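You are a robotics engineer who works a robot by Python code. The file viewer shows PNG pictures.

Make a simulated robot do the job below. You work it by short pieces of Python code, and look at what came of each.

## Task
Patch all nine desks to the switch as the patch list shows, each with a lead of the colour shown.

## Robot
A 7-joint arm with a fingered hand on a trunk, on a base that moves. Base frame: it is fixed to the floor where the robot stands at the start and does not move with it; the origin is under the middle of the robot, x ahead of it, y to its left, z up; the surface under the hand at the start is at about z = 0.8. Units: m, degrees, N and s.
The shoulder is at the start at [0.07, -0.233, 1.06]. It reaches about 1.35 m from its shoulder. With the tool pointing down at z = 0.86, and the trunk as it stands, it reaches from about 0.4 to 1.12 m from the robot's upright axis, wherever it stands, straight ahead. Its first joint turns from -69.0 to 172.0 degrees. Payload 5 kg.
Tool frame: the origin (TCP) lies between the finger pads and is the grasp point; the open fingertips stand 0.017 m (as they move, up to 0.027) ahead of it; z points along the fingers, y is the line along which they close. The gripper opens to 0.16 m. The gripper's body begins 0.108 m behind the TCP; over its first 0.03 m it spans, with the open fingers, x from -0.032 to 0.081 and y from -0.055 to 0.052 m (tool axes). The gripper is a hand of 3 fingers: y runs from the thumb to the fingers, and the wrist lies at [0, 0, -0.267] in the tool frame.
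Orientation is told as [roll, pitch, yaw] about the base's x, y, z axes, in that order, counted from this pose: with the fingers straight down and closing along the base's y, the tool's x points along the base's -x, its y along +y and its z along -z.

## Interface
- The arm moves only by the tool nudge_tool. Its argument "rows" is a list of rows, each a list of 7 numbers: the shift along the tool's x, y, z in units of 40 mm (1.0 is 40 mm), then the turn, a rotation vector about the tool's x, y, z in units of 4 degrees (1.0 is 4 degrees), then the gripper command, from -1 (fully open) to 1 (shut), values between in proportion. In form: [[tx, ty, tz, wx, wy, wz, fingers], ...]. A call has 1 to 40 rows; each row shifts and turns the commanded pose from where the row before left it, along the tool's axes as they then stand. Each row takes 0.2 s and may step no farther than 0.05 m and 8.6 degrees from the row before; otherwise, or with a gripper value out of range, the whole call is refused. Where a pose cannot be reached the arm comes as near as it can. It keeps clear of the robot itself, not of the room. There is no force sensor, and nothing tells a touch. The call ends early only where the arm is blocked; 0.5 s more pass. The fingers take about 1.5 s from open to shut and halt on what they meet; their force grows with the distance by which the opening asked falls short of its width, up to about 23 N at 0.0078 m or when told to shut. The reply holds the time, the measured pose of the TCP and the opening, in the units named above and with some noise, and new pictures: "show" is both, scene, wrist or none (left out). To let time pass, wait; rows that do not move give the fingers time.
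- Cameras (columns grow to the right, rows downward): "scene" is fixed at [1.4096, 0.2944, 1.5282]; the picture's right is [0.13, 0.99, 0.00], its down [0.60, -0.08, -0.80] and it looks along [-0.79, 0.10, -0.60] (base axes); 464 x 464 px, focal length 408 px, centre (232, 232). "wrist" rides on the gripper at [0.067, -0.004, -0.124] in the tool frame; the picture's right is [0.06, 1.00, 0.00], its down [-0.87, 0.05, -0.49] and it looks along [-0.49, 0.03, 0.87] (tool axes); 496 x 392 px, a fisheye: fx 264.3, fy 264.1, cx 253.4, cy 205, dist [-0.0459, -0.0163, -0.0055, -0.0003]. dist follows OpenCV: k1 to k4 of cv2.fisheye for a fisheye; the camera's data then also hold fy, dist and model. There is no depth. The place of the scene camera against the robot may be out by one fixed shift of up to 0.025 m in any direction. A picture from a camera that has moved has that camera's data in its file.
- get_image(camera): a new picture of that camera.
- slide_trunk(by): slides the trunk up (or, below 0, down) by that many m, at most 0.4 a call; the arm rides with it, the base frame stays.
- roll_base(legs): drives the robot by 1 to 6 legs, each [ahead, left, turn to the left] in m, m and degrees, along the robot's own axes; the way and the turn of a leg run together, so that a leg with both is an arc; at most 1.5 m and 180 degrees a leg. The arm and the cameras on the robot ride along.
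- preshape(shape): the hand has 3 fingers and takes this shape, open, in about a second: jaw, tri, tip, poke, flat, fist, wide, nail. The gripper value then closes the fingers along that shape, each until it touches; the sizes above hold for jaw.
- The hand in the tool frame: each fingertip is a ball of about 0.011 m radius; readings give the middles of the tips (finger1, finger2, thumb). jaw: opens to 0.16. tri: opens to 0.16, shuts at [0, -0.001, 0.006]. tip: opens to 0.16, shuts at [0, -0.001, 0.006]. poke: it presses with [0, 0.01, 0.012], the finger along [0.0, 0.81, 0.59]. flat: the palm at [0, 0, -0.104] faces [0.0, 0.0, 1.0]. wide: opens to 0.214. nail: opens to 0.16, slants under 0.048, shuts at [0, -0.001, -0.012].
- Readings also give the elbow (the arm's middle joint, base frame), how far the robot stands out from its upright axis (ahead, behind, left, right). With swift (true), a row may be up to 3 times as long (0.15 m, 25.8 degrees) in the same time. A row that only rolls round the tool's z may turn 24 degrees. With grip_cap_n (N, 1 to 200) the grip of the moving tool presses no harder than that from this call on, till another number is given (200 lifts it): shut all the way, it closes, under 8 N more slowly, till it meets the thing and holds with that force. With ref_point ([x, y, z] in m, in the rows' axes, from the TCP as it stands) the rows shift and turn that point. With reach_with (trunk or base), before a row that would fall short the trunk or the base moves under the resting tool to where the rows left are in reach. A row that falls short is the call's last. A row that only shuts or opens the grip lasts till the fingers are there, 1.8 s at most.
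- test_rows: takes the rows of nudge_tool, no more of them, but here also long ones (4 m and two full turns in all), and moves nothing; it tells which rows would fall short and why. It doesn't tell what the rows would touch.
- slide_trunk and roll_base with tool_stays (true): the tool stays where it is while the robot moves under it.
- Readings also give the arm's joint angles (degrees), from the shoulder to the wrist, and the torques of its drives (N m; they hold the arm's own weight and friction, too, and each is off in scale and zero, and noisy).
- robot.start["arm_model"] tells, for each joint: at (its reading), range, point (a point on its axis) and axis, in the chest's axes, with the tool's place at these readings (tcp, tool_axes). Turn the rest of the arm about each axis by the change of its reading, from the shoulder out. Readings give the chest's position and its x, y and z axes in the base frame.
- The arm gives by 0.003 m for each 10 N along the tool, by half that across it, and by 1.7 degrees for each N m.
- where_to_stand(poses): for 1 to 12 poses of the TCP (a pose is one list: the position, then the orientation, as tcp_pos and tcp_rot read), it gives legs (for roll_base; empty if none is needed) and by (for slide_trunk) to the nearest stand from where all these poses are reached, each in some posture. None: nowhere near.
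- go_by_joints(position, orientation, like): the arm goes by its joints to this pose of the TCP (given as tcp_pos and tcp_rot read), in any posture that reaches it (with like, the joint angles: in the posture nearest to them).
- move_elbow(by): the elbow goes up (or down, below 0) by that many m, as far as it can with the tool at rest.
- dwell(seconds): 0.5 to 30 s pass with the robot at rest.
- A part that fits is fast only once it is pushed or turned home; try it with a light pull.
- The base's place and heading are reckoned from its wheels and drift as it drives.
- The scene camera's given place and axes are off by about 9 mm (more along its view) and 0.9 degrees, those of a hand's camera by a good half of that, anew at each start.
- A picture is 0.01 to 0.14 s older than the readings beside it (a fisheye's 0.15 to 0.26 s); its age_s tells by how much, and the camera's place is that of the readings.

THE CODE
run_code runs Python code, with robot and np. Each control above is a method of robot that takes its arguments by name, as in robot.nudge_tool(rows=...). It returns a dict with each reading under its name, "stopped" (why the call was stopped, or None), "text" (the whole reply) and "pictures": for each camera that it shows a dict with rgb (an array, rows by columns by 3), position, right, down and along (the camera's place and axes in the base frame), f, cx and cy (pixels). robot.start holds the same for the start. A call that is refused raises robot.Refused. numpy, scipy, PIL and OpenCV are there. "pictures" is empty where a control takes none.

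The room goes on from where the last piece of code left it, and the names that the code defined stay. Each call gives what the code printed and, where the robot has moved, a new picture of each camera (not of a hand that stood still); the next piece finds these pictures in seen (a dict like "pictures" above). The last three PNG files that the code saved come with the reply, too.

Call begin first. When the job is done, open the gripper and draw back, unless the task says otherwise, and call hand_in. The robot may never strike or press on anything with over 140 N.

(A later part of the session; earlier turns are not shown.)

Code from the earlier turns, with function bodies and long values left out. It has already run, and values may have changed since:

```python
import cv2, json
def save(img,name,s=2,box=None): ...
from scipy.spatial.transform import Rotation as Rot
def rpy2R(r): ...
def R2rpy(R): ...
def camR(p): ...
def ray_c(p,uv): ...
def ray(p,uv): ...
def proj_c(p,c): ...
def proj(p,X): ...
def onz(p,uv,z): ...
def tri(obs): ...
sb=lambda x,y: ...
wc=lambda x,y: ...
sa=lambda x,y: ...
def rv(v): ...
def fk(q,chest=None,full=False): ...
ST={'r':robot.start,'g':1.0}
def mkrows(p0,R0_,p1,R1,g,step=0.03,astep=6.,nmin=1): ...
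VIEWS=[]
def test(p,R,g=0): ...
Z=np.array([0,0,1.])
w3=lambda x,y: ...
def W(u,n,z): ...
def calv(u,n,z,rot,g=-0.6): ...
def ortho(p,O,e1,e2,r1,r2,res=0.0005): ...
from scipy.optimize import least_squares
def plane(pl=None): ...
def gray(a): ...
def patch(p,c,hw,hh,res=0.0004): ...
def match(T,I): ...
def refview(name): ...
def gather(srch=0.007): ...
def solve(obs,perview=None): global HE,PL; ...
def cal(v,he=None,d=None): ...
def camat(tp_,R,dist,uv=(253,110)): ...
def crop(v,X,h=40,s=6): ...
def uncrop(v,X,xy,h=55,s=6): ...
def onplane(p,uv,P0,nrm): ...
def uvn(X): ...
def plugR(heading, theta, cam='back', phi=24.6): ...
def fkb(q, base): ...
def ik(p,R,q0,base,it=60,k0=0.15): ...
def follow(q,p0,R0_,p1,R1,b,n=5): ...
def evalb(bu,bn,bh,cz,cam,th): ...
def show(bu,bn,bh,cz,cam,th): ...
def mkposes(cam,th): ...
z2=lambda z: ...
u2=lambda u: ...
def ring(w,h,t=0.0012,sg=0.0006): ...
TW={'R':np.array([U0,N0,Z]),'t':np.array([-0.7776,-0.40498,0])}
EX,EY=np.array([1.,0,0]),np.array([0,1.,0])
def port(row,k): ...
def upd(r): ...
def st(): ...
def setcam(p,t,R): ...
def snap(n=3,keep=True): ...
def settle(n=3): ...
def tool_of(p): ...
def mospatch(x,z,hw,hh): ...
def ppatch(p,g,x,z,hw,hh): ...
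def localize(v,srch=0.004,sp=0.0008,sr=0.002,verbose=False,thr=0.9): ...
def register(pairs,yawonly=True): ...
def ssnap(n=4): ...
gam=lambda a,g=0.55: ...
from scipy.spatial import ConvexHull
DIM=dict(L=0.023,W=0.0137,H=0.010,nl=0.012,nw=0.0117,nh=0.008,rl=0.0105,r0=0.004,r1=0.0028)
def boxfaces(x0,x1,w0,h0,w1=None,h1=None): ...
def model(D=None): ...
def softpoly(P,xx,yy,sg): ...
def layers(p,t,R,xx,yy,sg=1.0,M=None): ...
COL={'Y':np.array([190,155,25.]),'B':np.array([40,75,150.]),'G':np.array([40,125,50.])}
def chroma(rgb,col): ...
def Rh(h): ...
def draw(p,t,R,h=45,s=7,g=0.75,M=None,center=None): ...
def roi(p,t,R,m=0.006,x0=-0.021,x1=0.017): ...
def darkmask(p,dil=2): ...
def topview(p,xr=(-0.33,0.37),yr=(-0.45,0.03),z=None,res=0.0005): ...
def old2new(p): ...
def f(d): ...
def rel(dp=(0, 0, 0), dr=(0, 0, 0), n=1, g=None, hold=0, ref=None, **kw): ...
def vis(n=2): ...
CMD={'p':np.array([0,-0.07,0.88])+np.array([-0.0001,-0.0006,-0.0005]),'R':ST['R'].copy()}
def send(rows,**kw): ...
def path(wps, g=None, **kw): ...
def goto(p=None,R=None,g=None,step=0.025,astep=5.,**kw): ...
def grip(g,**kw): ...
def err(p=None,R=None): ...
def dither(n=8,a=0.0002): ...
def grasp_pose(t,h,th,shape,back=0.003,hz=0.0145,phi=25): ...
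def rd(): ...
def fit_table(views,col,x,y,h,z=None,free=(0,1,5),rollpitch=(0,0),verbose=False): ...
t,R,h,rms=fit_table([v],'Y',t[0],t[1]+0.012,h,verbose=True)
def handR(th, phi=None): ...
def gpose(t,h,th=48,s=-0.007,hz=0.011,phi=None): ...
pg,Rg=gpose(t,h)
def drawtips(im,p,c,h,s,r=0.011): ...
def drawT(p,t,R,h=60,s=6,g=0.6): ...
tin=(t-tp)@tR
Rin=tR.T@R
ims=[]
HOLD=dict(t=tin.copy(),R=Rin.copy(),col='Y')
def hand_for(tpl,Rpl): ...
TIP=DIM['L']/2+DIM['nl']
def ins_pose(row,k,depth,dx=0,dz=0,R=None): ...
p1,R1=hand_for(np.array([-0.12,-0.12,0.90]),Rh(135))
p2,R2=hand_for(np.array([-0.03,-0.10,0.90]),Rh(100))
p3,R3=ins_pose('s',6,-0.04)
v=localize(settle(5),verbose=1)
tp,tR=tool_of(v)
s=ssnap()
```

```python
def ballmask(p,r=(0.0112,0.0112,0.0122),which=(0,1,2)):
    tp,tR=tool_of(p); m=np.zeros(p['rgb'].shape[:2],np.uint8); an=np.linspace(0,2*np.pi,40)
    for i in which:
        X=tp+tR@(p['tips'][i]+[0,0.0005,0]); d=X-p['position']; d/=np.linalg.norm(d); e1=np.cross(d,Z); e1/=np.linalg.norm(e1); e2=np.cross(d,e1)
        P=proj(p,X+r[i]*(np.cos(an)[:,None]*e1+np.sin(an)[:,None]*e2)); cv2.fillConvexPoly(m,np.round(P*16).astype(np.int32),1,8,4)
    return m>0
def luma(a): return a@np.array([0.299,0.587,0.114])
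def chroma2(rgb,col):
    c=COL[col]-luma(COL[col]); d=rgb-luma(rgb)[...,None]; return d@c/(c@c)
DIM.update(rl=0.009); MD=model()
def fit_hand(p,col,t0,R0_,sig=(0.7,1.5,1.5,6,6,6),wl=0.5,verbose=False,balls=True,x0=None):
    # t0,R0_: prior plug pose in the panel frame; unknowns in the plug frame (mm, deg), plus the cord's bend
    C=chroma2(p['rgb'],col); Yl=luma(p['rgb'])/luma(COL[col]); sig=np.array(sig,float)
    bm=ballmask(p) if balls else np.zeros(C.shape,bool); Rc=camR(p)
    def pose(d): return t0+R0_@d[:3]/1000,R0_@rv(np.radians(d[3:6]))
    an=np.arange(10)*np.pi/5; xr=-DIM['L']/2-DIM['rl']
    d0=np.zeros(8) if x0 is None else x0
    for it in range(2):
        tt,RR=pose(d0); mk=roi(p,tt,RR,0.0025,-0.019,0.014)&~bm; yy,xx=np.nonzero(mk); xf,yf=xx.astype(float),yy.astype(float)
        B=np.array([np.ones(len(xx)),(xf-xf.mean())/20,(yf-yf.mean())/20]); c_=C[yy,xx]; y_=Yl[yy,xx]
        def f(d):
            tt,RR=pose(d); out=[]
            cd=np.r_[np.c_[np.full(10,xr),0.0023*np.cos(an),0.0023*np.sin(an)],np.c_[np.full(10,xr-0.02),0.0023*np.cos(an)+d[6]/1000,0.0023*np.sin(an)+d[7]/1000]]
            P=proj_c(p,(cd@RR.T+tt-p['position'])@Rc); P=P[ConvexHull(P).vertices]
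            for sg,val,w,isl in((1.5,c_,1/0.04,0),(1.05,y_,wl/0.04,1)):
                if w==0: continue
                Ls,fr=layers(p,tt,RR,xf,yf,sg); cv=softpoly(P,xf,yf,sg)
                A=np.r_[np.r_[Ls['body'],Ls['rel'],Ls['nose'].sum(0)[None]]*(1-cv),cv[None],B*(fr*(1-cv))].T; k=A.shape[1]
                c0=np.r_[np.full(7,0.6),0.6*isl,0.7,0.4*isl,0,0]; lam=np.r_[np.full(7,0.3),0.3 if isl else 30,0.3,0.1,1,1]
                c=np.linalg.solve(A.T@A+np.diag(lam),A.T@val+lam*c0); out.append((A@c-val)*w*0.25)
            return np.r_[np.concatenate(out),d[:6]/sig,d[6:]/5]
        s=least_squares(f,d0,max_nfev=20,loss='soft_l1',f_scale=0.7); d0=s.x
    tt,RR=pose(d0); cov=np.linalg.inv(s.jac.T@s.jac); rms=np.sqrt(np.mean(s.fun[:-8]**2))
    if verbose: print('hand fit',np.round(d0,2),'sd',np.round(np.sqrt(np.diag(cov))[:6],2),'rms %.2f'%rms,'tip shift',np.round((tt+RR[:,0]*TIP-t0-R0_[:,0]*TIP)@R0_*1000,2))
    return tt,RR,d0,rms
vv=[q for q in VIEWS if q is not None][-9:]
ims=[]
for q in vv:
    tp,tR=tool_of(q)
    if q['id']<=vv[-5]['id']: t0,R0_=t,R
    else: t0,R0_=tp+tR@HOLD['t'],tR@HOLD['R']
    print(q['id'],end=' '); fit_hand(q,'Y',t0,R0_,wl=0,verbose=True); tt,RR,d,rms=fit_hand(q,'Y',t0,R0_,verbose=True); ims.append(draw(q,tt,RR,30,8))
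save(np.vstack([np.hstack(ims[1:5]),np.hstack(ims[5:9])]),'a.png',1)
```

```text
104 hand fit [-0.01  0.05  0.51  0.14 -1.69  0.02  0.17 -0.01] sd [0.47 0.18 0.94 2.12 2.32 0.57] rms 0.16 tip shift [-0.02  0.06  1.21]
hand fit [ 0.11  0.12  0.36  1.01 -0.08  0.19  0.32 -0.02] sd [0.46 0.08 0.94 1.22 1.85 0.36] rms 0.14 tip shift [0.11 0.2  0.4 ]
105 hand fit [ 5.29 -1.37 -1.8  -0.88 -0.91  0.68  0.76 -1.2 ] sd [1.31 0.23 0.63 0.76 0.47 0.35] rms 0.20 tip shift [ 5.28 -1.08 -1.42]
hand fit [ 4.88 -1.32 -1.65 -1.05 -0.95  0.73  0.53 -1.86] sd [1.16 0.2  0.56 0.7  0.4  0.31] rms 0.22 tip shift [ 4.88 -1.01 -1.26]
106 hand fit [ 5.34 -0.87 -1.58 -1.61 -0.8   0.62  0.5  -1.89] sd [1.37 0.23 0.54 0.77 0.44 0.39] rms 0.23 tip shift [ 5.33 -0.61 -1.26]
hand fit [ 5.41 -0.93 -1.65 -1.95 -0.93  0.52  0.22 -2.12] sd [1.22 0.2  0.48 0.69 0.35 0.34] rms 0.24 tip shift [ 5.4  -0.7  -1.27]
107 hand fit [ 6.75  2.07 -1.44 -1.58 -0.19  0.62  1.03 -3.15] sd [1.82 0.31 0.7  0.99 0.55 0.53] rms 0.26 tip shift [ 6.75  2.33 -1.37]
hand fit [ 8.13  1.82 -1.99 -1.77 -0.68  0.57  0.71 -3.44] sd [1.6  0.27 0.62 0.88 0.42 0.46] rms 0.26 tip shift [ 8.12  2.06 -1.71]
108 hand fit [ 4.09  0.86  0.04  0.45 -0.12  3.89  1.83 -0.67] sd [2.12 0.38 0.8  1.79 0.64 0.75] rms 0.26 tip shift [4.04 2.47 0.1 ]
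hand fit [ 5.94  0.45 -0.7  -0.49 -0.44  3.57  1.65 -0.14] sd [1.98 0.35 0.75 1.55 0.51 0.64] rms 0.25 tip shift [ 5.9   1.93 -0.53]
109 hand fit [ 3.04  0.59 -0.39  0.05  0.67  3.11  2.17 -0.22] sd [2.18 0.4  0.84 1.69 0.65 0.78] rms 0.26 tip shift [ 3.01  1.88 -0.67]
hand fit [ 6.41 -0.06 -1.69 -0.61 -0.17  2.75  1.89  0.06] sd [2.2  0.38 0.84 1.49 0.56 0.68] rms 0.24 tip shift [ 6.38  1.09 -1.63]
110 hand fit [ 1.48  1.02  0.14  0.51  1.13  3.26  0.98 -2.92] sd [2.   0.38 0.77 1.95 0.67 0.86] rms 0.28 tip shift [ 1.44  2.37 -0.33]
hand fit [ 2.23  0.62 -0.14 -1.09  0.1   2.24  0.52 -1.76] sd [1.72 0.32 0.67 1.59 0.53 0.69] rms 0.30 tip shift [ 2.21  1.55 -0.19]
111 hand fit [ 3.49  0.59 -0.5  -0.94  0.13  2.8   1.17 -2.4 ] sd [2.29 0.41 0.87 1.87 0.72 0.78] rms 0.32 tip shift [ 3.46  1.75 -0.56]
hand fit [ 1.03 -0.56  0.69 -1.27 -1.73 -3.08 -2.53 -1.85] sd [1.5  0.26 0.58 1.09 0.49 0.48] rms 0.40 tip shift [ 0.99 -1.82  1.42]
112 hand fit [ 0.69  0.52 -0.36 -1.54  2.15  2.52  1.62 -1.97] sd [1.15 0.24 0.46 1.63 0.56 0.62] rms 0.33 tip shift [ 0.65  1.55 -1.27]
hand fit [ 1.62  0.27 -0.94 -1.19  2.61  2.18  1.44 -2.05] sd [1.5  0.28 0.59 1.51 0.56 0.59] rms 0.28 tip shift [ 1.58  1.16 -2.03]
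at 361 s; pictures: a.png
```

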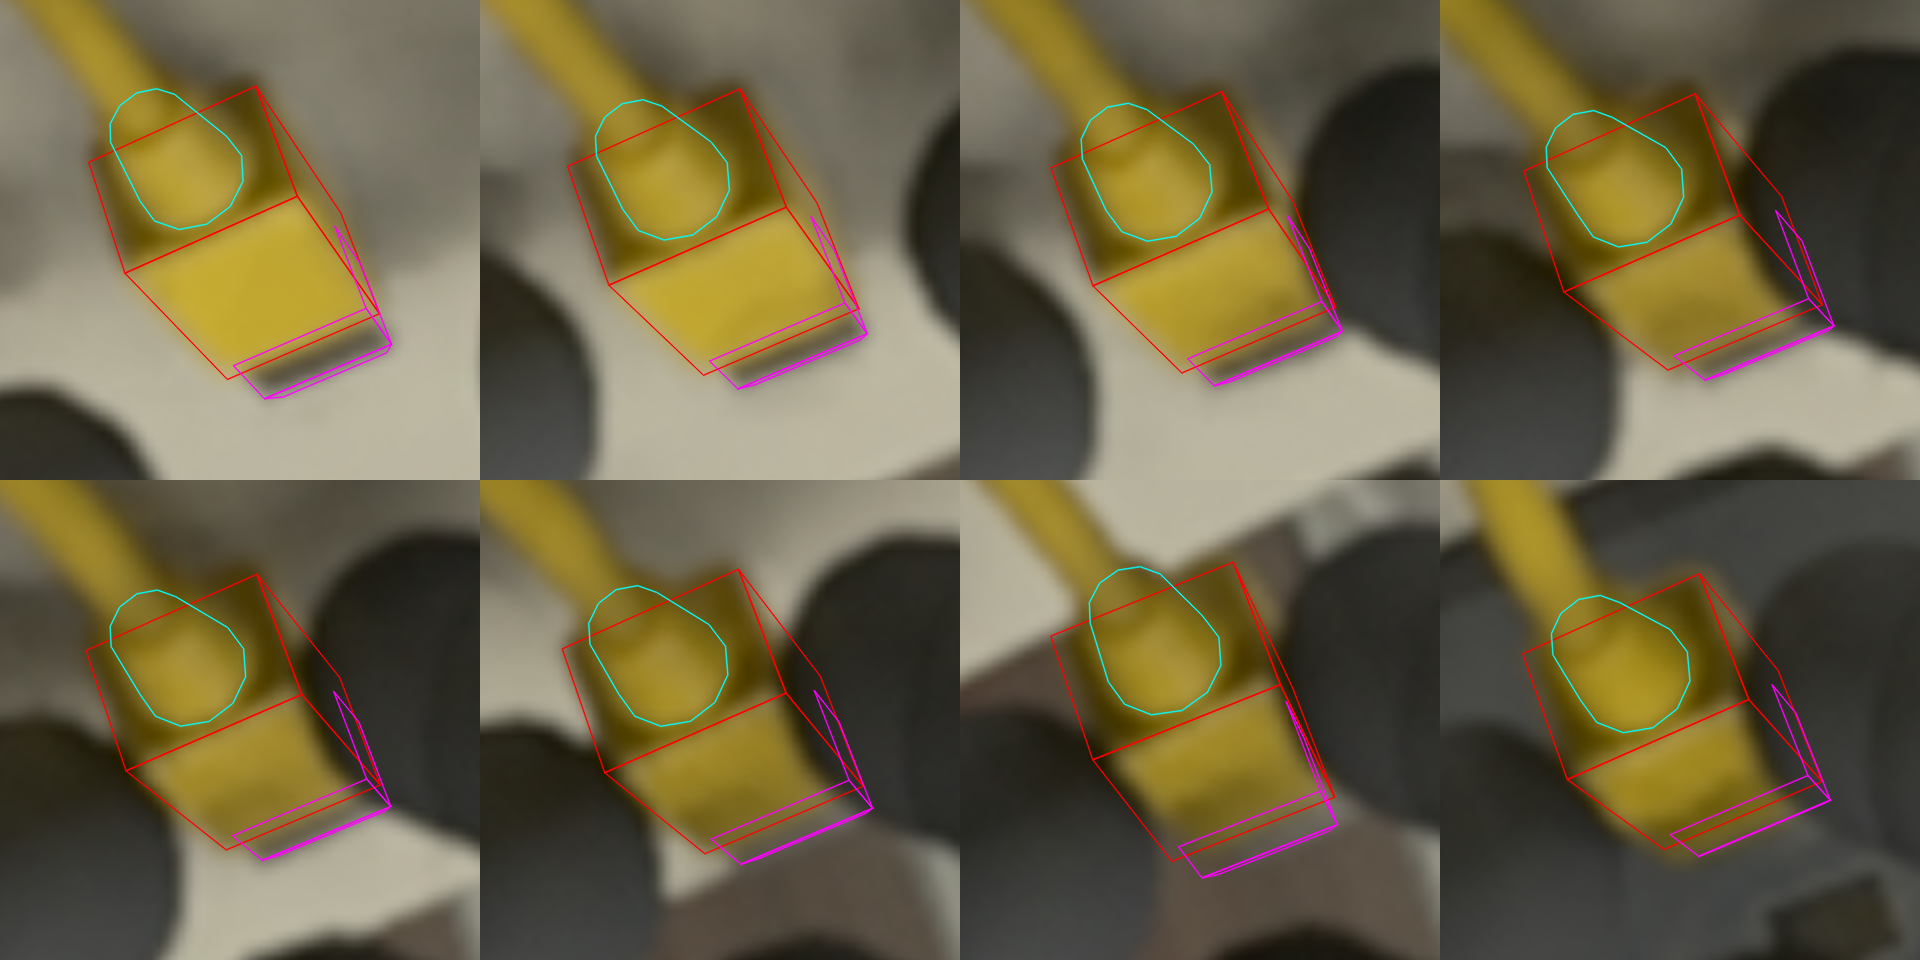

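```python
def fit_hand(p,col,t0,R0_,sig=(0.15,1.5,1.5,5,2,5),wl=0.5,verbose=False,balls=True,x0=None,dims=None,M=None):
    C=chroma2(p['rgb'],col); Yl=luma(p['rgb'])/luma(COL[col]); sig=np.array(sig,float)
    bm=ballmask(p) if balls else np.zeros(C.shape,bool); Rc=camR(p); M=MH if M is None else M
    def pose(d): return t0+R0_@d[:3]/1000,R0_@rv(np.radians(d[3:6]))
    an=np.arange(10)*np.pi/5; xr=-DIM['L']/2-DIM['rl']; dims=dims or []
    d0=np.zeros(8+len(dims)) if x0 is None else x0
    for it in range(2):
        tt,RR=pose(d0); mk=roi(p,tt,RR,0.0025,-0.019,0.014)&~bm; yy,xx=np.nonzero(mk); xf,yf=xx.astype(float),yy.astype(float)
        B=np.array([np.ones(len(xx)),(xf-xf.mean())/20,(yf-yf.mean())/20]); c_=C[yy,xx]; y_=Yl[yy,xx]
        def f(d):
            tt,RR=pose(d); out=[]; MM=M
            if dims: D=dict(DH); D.update({k:DH[k]+d[8+i]/1000 for i,k in enumerate(dims)}); MM=model(D)
            cd=np.r_[np.c_[np.full(10,xr),0.0023*np.cos(an),0.0023*np.sin(an)],np.c_[np.full(10,xr-0.02),0.0023*np.cos(an)+d[6]/1000,0.0023*np.sin(an)+d[7]/1000]]
            P=proj_c(p,(cd@RR.T+tt-p['position'])@Rc); P=P[ConvexHull(P).vertices]
            for sg,val,w,isl in((1.5,c_,1/0.04,0),(1.05,y_,wl/0.04,1)):
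                if w==0: continue
                Ls,fr=layers(p,tt,RR,xf,yf,sg,MM); cv=softpoly(P,xf,yf,sg)
                A=np.r_[np.r_[Ls['body'],Ls['rel'],Ls['nose'].sum(0)[None]]*(1-cv),cv[None],B*(fr*(1-cv))].T; k=A.shape[1]
                c0=np.r_[np.full(7,0.6),0.6*isl,0.7,0.4*isl,0,0]; lam=np.r_[np.full(7,0.3),0.3 if isl else 30,0.3,0.1,1,1]
                c=np.linalg.solve(A.T@A+np.diag(lam),A.T@val+lam*c0); e=(A@c-val)*w*0.25
                out.append(e/(1+(e/0.7)**2)**0.25)
            return np.r_[np.concatenate(out),d[:6]/sig,d[6:8]/5,d[8:]/1.0]
        s=least_squares(f,d0,max_nfev=20); d0=s.x
    tt,RR=pose(d0); rms=np.sqrt(np.mean(s.fun[:-len(d0)]**2))
    if verbose: print('hand fit',np.round(d0,2),'rms %.2f'%rms,'tip shift',np.round((tt+RR[:,0]*TIP-t0-R0_[:,0]*TIP)@R0_*1000,2))
    return tt,RR,d0,rms
DH=dict(DIM); MH=model(DH); ks=['W','H','r0','r1']
dd=[fit_hand(q,'Y',t,R,sig=(0.1,2,2,0.1,0.1,2),dims=ks,verbose=True)[2][8:] for q in vv[1:4]]
DH.update({k:DH[k]+np.mean(dd,0)[i]/1000 for i,k in enumerate(ks)}); MH=model(DH); print(DH)
ims=[]
for q in vv[1:]:
    tp,tR=tool_of(q)
    if q['id']<=vv[-5]['id']: t0,R0_=t,R
    else: t0,R0_=tp+tR@HOLD['t'],tR@HOLD['R']
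    print(q['id'],end=' '); fit_hand(q,'Y',t0,R0_,wl=0,verbose=True); tt,RR,d,rms=fit_hand(q,'Y',t0,R0_,verbose=True); ims.append(draw(q,tt,RR,30,8,M=MH))
save(np.vstack([np.hstack(ims[:4]),np.hstack(ims[4:])]),'a.png',1)
```

```text
hand fit [ 0.01 -0.54  0.94 -0.01 -0.01  0.52  0.56 -2.23 -0.47 -0.67 -0.08 -0.41] rms 0.21 tip shift [ 0.   -0.32  0.94]
hand fit [ 0.   -0.1   0.71 -0.03 -0.03  0.28 -0.02 -2.89 -0.46 -0.77  0.05 -0.56] rms 0.22 tip shift [0.   0.01 0.72]
hand fit [ 0.01  2.94  1.35 -0.01  0.01  0.43  0.2  -3.95 -0.66 -0.81  0.13 -0.77] rms 0.24 tip shift [0.01 3.11 1.34]
{'L': 0.0235, 'W': np.float64(0.012869281402217058), 'H': np.float64(0.009047896825690821), 'nl': 0.012, 'nw': 0.0117, 'nh': 0.008, 'rl': 0.009, 'r0': np.float64(0.004032513214832465), 'r1': np.float64(0.00222198485662867)}
105 hand fit [ 0.02 -0.58  1.   -0.8  -0.2   0.4   0.75 -2.11] rms 0.19 tip shift [ 0.02 -0.42  1.09]
hand fit [ 0.01 -0.58  0.95 -0.95 -0.2   0.5   0.71 -2.26] rms 0.21 tip shift [ 0.01 -0.38  1.03]
106 hand fit [ 0.01 -0.12  0.75 -1.62 -0.35  0.36  0.29 -2.98] rms 0.20 tip shift [0.01 0.03 0.89]
hand fit [ 0.01 -0.16  0.7  -1.98 -0.25  0.23  0.01 -3.17] rms 0.22 tip shift [ 0.01 -0.06  0.8 ]
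107 hand fit [ 0.03  2.92  1.36 -1.4   0.27  0.35  0.69 -3.69] rms 0.24 tip shift [0.03 3.06 1.25]
hand fit [ 0.03  2.93  1.32 -1.45  0.3   0.43  0.5  -3.91] rms 0.24 tip shift [0.03 3.11 1.2 ]
108 hand fit [ 0.02  1.28  1.75  0.16 -0.14  3.38  1.35 -1.39] rms 0.22 tip shift [-0.02  2.68  1.81]
hand fit [ 0.02  1.21  1.66 -0.57  0.18  3.22  1.2  -1.45] rms 0.23 tip shift [-0.02  2.54  1.58]
109 hand fit [ 0.01  0.86  0.97 -0.12  0.47  2.58  1.81 -0.86] rms 0.23 tip shift [-0.01  1.93  0.77]
hand fit [ 0.02  0.79  0.9  -0.75  0.53  2.36  1.51 -1.22] rms 0.21 tip shift [0.   1.76 0.67]
110 hand fit [ 0.01  1.01  0.91  0.09  0.36  2.66  0.82 -2.25] rms 0.25 tip shift [-0.02  2.11  0.76]
hand fit [ 0.01  0.8   0.9  -1.1  -0.2   1.9   0.45 -1.63] rms 0.27 tip shift [-0.    1.59  0.98]
111 hand fit [ 0.02  0.89  1.02 -1.16 -0.13  2.13  0.75 -2.58] rms 0.27 tip shift [-0.    1.77  1.07]
hand fit [-0.   -0.4   1.18 -0.66 -1.72 -2.93 -2.27 -1.75] rms 0.32 tip shift [-0.04 -1.61  1.9 ]
112 hand fit [-0.01  0.39  0.11 -0.93  1.17  1.93  1.36 -1.68] rms 0.29 tip shift [-0.03  1.18 -0.38]
hand fit [-0.    0.28 -0.16 -0.8   2.23  1.53  1.05 -2.49] rms 0.24 tip shift [-0.03  0.91 -1.09]
at 361 s; pictures: a.png
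```

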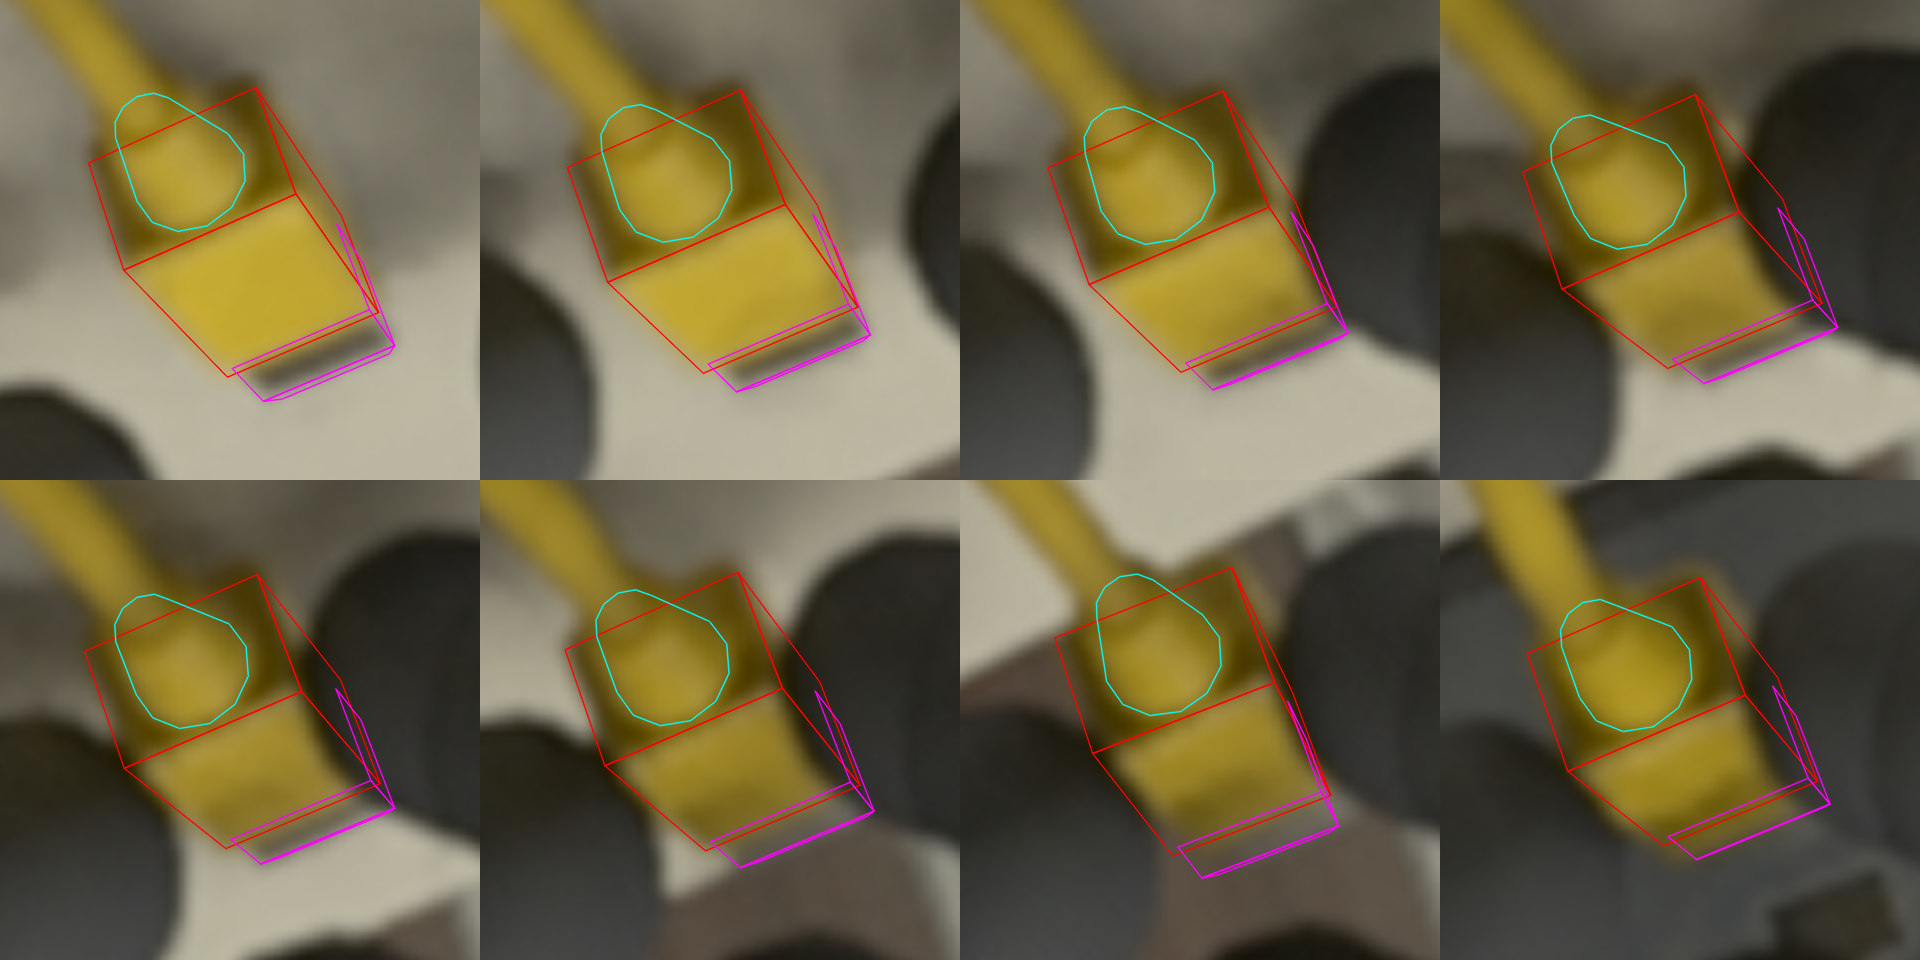

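```python
HOLD['t']=tin+Rin@np.array([0,0.0006,0.0005]); HOLD['R']=Rin@rv(np.radians([-0.8,0.8,2.1]))
print('tips in plug frame',np.round((np.array(ST['r']['fingertips'])-HOLD['t'])@HOLD['R']*1000,1))
def plug_of(v):
    tp,tR=tool_of(v); return tp+tR@HOLD['t'],tR@HOLD['R']
def tiperr(v,row,k):
    t,R=plug_of(v); return t+R[:,0]*TIP-port(row,k),np.degrees(Rot.from_matrix(R@Rh(90).T).as_rotvec())
def look(n=3):
    v=localize(settle(n)); return v
p3,R3=ins_pose('s',6,-0.012); goto(p3,R3,step=0.006); p3,R3=ins_pose('s',6,-0.003); goto(p3,R3,step=0.002)
for i in range(4):
    v=look(); e,a=tiperr(v,'s',6); print(v['nf'],'tip',np.round(e*1000,2),np.round(a,1),'cmd err',err(*tool_of(v)))
    if max(abs(e[0]),abs(e[2]))<0.0004: break
    goto(CMD['p']-0.6*np.array([e[0],0,e[2]]))
tt,RR,d,rms=fit_hand(v,'Y',*plug_of(v),verbose=True)
def drawport(im,p,row,k,c,h,s):
    Q=port(row,k)+np.array([[-1,0,-1],[1,0,-1],[1,0,1],[-1,0,1]])*[0.0061,0,0.00425]
    cv2.polylines(im,[np.round((proj(p,Q)-c+h)*s*16).astype(np.int32)],True,(0,255,0),1,cv2.LINE_AA,4); return im
def drawins(v,row,k,h=36,s=7,wire=True):
    t,R=plug_of(v); im=draw(v,t,R if wire else None,h,s,0.6,M=MH); return drawport(im,v,row,k,proj(v,t),h,s) if wire else im
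save(np.hstack([drawins(v,'s',6),drawins(v,'s',6,wire=False)]),'a.png',1.5)
s=ssnap(6); save(draw(s,port('s',6),None,35,12,0.6),'b.png',1)
```

```text
tips in plug frame [[ -7.4  15.1   6.8]
 [  7.4  -5.2  26.7]
 [ -7.9 -18.7   7.3]]
11 tip [ 1.63 -2.92  0.05] [ 0.1 -0.1 -0.2] cmd err [ 1.49  0.03 -0.    0.12 -0.15 -0.19]
10 tip [ 0.72 -3.02  0.5 ] [ 0.1 -0.2 -0.2] cmd err [ 1.56 -0.08  0.46  0.14 -0.16 -0.18]
10 tip [-0.65 -2.44  0.12] [ 0.1 -0.2 -0.2] cmd err [ 0.61  0.52  0.41  0.1  -0.16 -0.21]
10 tip [-0.6  -3.01  0.44] [ 0.1 -0.2 -0.2] cmd err [ 0.27 -0.05  0.8   0.1  -0.16 -0.21]
hand fit [ 0.   -0.33 -0.64 -1.47  1.5  -1.27  1.14 -3.48] rms 0.25 tip shift [-0.01 -0.86 -1.25]
at 369 s; pictures: scene, wrist, a.png, b.png
```

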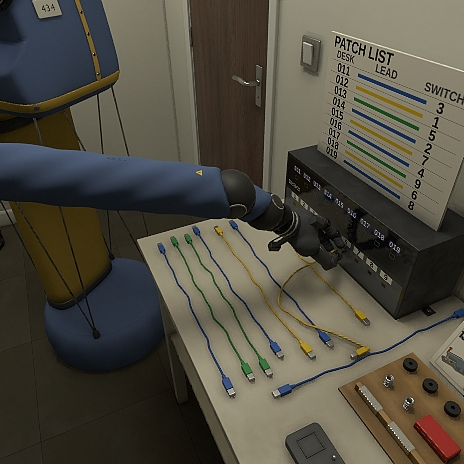

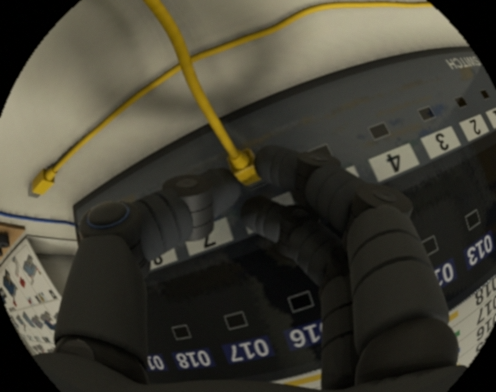

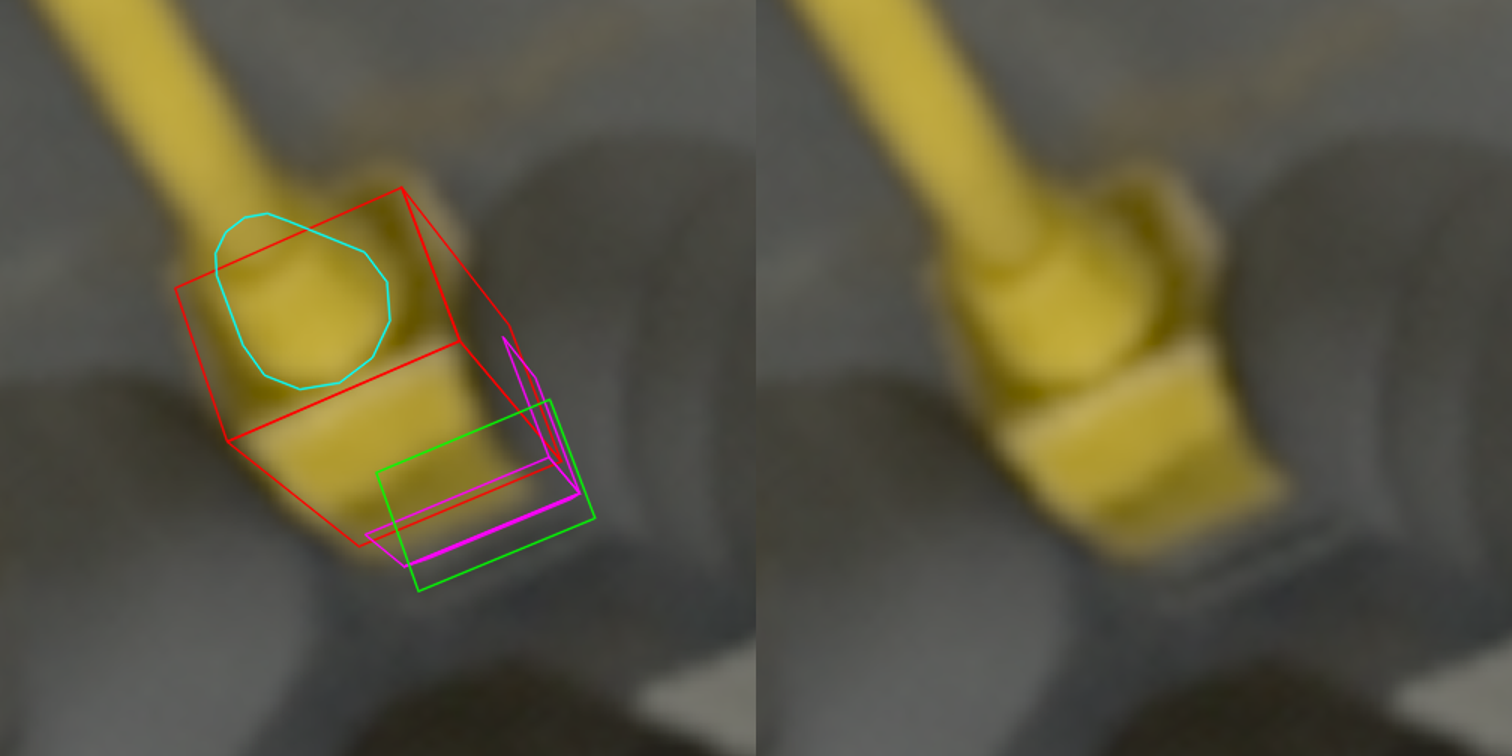

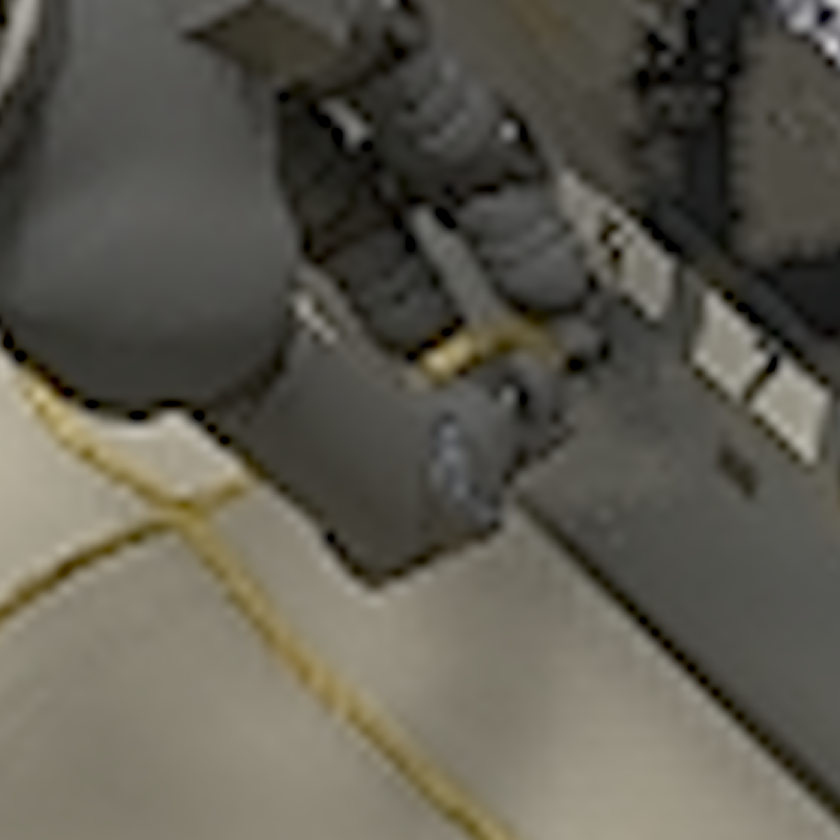

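```python
def wrench(tau0,tau=None):
    r=ST['r']; tau=np.array(r['joint torques']) if tau is None else tau
    p,R,pts,axs=fk(r['joint angles'],full=True); J=np.cross(axs,p-pts); w=1/np.array([0.8,0.8,0.6,0.5,0.15,0.15,0.1])
    F=np.linalg.lstsq(J*w[:,None],(tau-tau0)*w,rcond=None)[0]; return TW['R']@F   # force by the hand on the world
def tauavg(n=3):
    return np.mean([upd(robot.dwell(seconds=0.5))['joint torques'] for _ in range(n)],0)
tau0=tauavg(); ims=[]
for i in range(5):
    goto(CMD['p']+0.0015*EY,step=0.0005); v=look(); e,a=tiperr(v,'s',6)
    tt,RR,d,rms=fit_hand(v,'Y',*plug_of(v))
    print('tip',np.round(e*1000,2),np.round(a,1),'cmd err',err(*tool_of(v))[:3],'F',np.round(wrench(tau0),1),'inhand',np.round(d[:6],1),'tips',np.round(v['tips']*1000,1).tolist()); ims.append(drawins(v,'s',6,30,6))
    if err(*tool_of(v))[1]<-2.2: break
save(np.hstack(ims),'a.png',1)
```

```text
tip [ 0.3  -0.85 -0.64] [ 0.2 -0.2 -0.2] cmd err [ 0.81  0.59 -0.05] F [0.1 0.4 0.4] inhand [-0.  -0.3 -0.5 -1.4  0.7 -1.2] tips [[15.3, 14.2, 6.7], [-16.0, 7.6, 4.5], [-0.3, -15.7, 5.4]]
tip [-0.5  -0.17  0.38] [ 0.1 -0.2 -0.2] cmd err [ 0.03 -0.22  0.99] F [ 0.1  1.8 -0.5] inhand [-0.  -0.3 -0.7  0.2  1.9 -2.3] tips [[14.4, 14.9, 6.8], [-16.0, 7.6, 4.5], [-0.4, -14.2, 5.1]]
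tip [ 0.42  0.72 -0.17] [ 0.1 -0.1 -0.1] cmd err [ 0.97 -0.82  0.46] F [ 0.4  2.  -0.4] inhand [-0.   0.1 -0.7  1.1  1.2 -1.2] tips [[14.4, 14.9, 6.8], [-16.0, 7.6, 4.5], [0.0, -13.5, 5.0]]
tip [-0.55  2.3   0.47] [-0.1 -0.1 -0.1] cmd err [-0.01 -0.69  1.19] F [ 0.6  4.  -0.4] inhand [-0.  -0.  -0.7  0.5  0.9 -2.1] tips [[15.2, 14.5, 5.8], [-15.9, 7.4, 5.1], [-0.3, -12.4, 3.9]]
tip [0.26 3.68 0.15] [ 0.  -0.1 -0.1] cmd err [ 0.84 -0.83  0.82] F [ 0.6  4.3 -0.6] inhand [-0.  -0.1 -1.3 -0.6  0.  -1.3] tips [[15.2, 14.5, 5.8], [-15.9, 7.4, 5.1], [-0.3, -12.4, 3.9]]
at 378 s; pictures: scene, wrist, a.png
```

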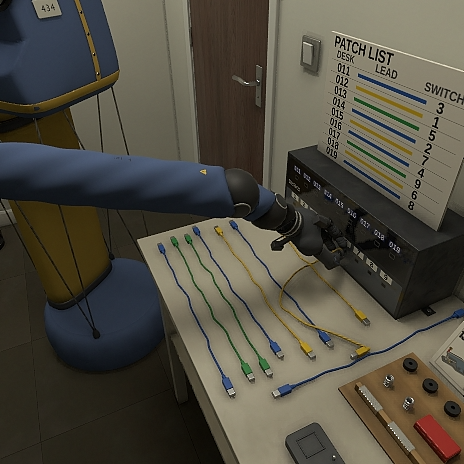

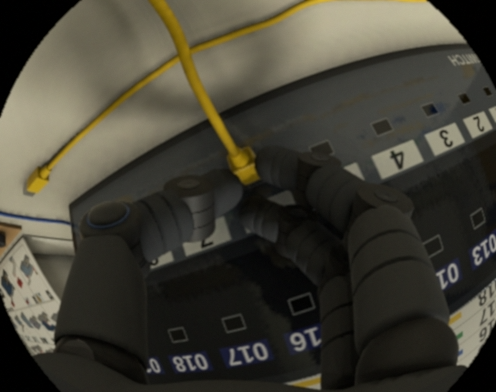

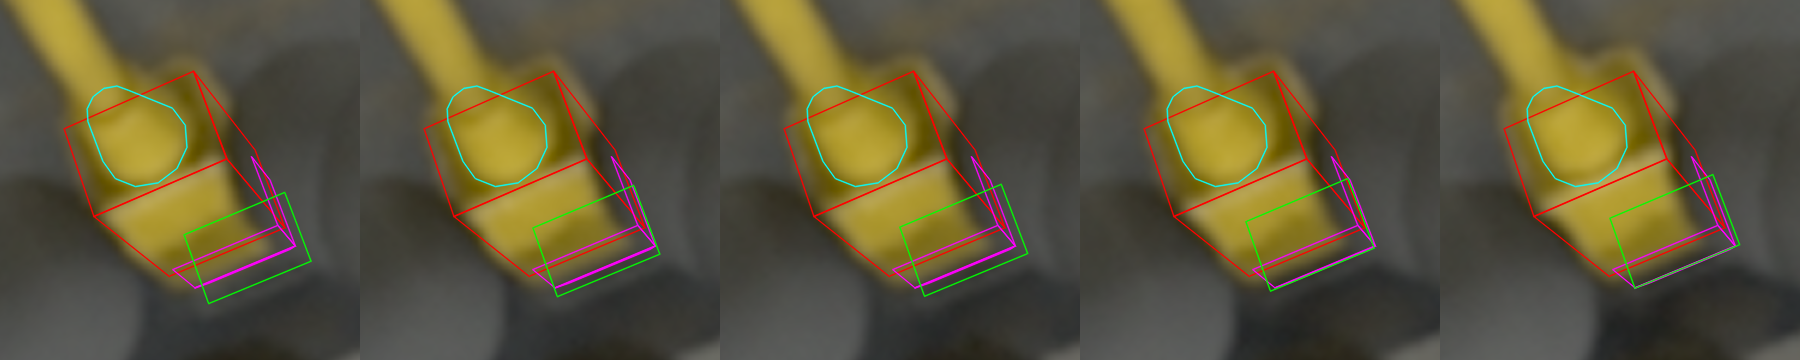

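```python
vv=[q for q in VIEWS if q is not None][-7:]
for q in vv:
    fit_hand(q,'Y',*plug_of(q),sig=(10,1.5,3,5,4,5),verbose=True)
s2=ssnap(6); save(np.hstack([draw(s,port('s',6),None,22,18,0.6),draw(s2,port('s',6),None,22,18,0.6)]),'b.png',1)
save(np.hstack([drawins(q,'s',6,28,10,wire=False) for q in (vv[1],vv[4],vv[6])]),'a.png',1)
```

```text
hand fit [-0.08 -0.3  -0.61 -1.6   1.45 -1.28  1.03 -3.16] rms 0.25 tip shift [-0.09 -0.84 -1.21]
hand fit [ 0.38 -0.43 -0.83 -1.48  1.7  -1.39  1.09 -3.47] rms 0.25 tip shift [ 0.37 -1.01 -1.53]
hand fit [-0.06 -0.34 -0.52 -1.37  0.8  -1.21  1.   -2.87] rms 0.26 tip shift [-0.06 -0.84 -0.84]
hand fit [-0.12 -0.3  -0.79  0.04  2.49 -2.49  1.23 -2.96] rms 0.25 tip shift [-0.17 -1.33 -1.82]
hand fit [-1.05  0.23 -0.34  0.93  1.45 -1.3   1.54 -3.23] rms 0.25 tip shift [-1.07 -0.3  -0.94]
hand fit [-2.09  0.28  0.04  0.49  1.22 -2.4   1.32 -3.17] rms 0.24 tip shift [-2.12 -0.71 -0.48]
hand fit [-4.27  0.63  0.37 -0.72  0.71 -1.7   1.37 -3.01] rms 0.24 tip shift [-4.28 -0.08  0.08]
at 378 s; pictures: b.png, a.png
```

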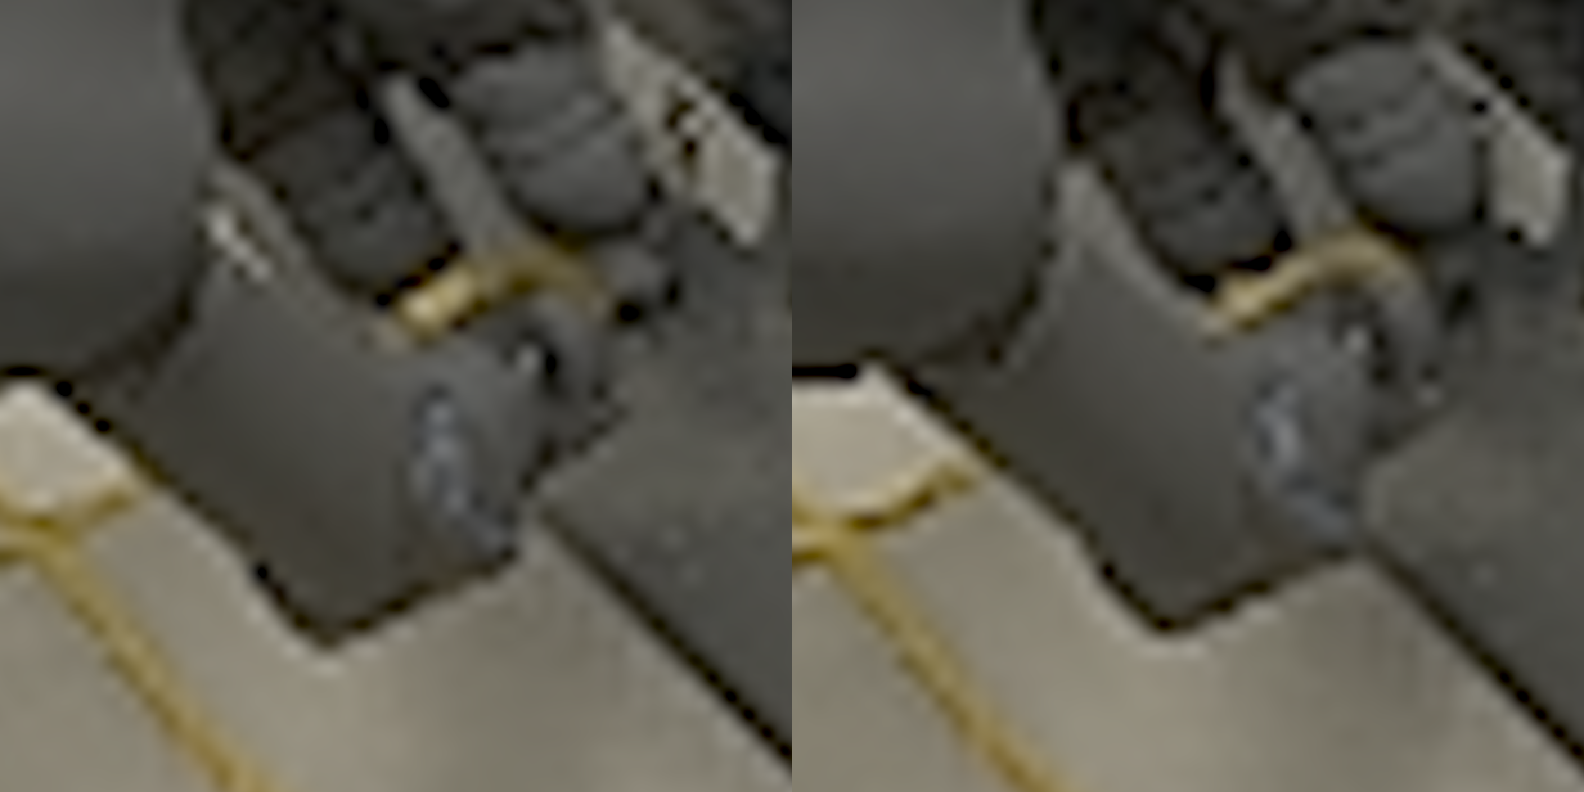

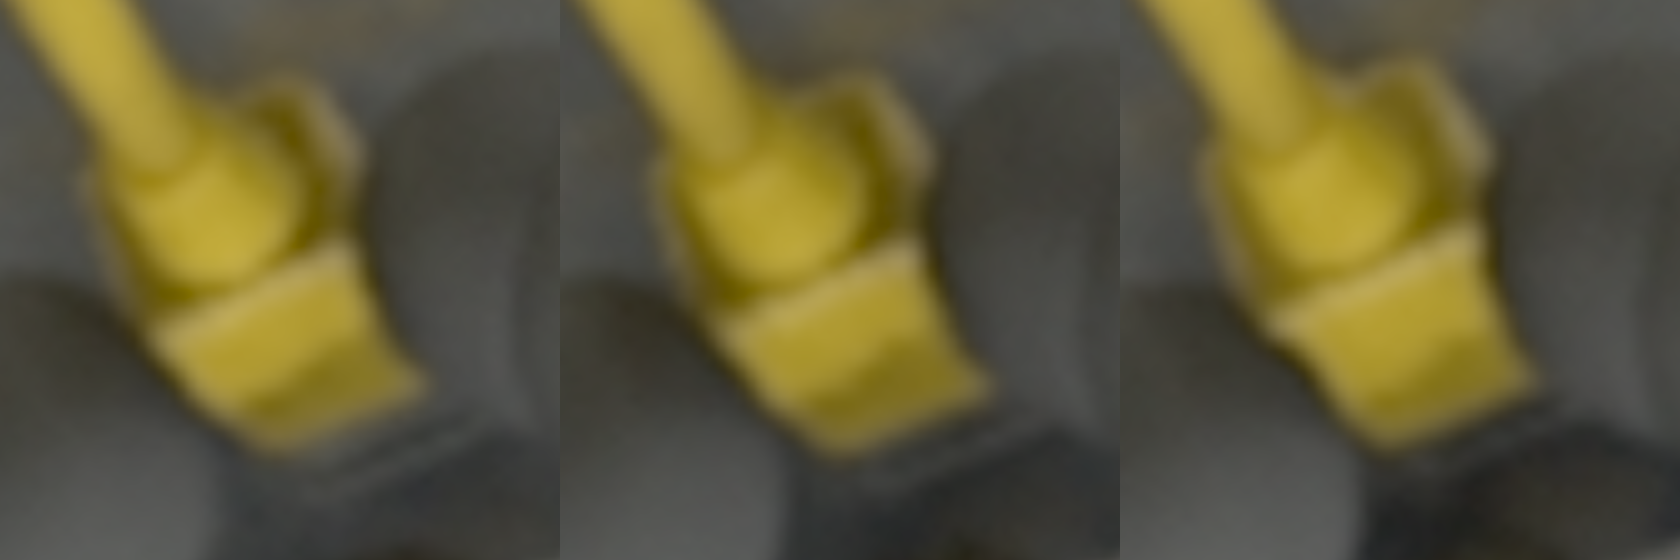

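```python
goto(CMD['p']-0.015*EY,step=0.003); v=look(); tt,RR,d,rms=fit_hand(v,'Y',*plug_of(v),sig=(10,1.5,3,5,4,5),verbose=True)
def sethold(v,tt,RR): tp,tR=tool_of(v); HOLD['t']=(tt-tp)@tR; HOLD['R']=tR.T@RR
sethold(v,tt,RR)
p1,R1=hand_for(np.array([0.0,-0.105,0.825]),Rh(100)); goto(p1+0.03*Z,R1,step=0.01); goto(p1,R1,step=0.006)
ims=[]
for cap in (5,8,12,16,23):
    grip(1,grip_cap_n=cap); v=settle(); tt,RR,d,rms=fit_hand(v,'Y',*plug_of(v),sig=(3,1.5,3,15,4,5),verbose=True); ims.append(draw(v,plug_of(v)[0],None,30,6,0.6))
    print(cap,np.round(v['tips']*1000,1).tolist(),np.round((v['tips']-HOLD['t'])@HOLD['R']*1000,1).tolist())
    if abs(d[3])>7: break
save(np.hstack(ims),'a.png',1)
```

```text
hand fit [ 1.37 -0.04  0.28  0.48 -0.04  0.54 -0.02  0.03] rms 0.06 tip shift [1.37 0.18 0.3 ]
hand fit [ -1.4    1.21   0.91 -33.93  -5.01  -4.56 -10.01   6.52] rms 0.32 tip shift [-1.56  0.02  3.41]
5 [[15.2, 5.9, 5.4], [-15.0, 5.6, 5.8], [0.1, -6.2, 4.3]] [[-12.0, 7.8, 4.4], [5.8, -6.3, 24.3], [-7.7, -9.9, 11.0]]
at 387 s; pictures: scene, wrist, a.png
```

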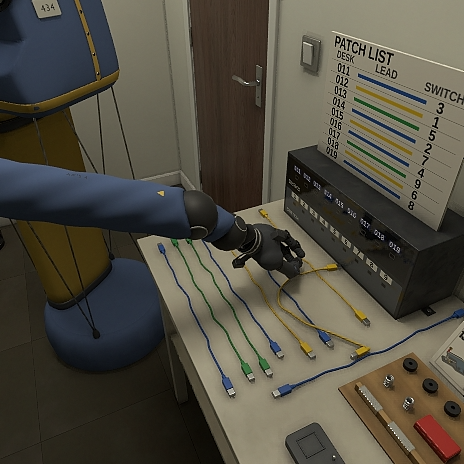

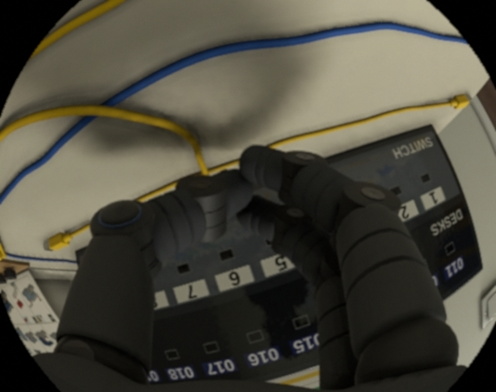

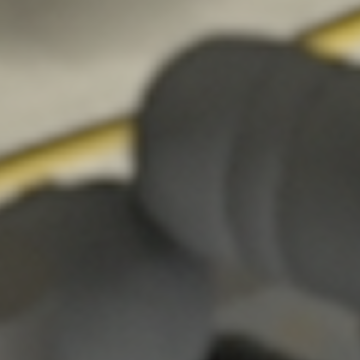

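```python
save(gam(VIEWS[-2]['rgb'],0.7),'a.png',2.5)
goto(CMD['p']+0.08*Z,g=0.0); goto([0.12,-0.14,0.93],[0,-10,90],g=-0.5); v=look(); save(topview(v,(-0.1,0.37),(-0.27,0.03),res=0.0004),'b.png',1)
```

```text
at 393 s; pictures: scene, wrist, a.png, b.png
```

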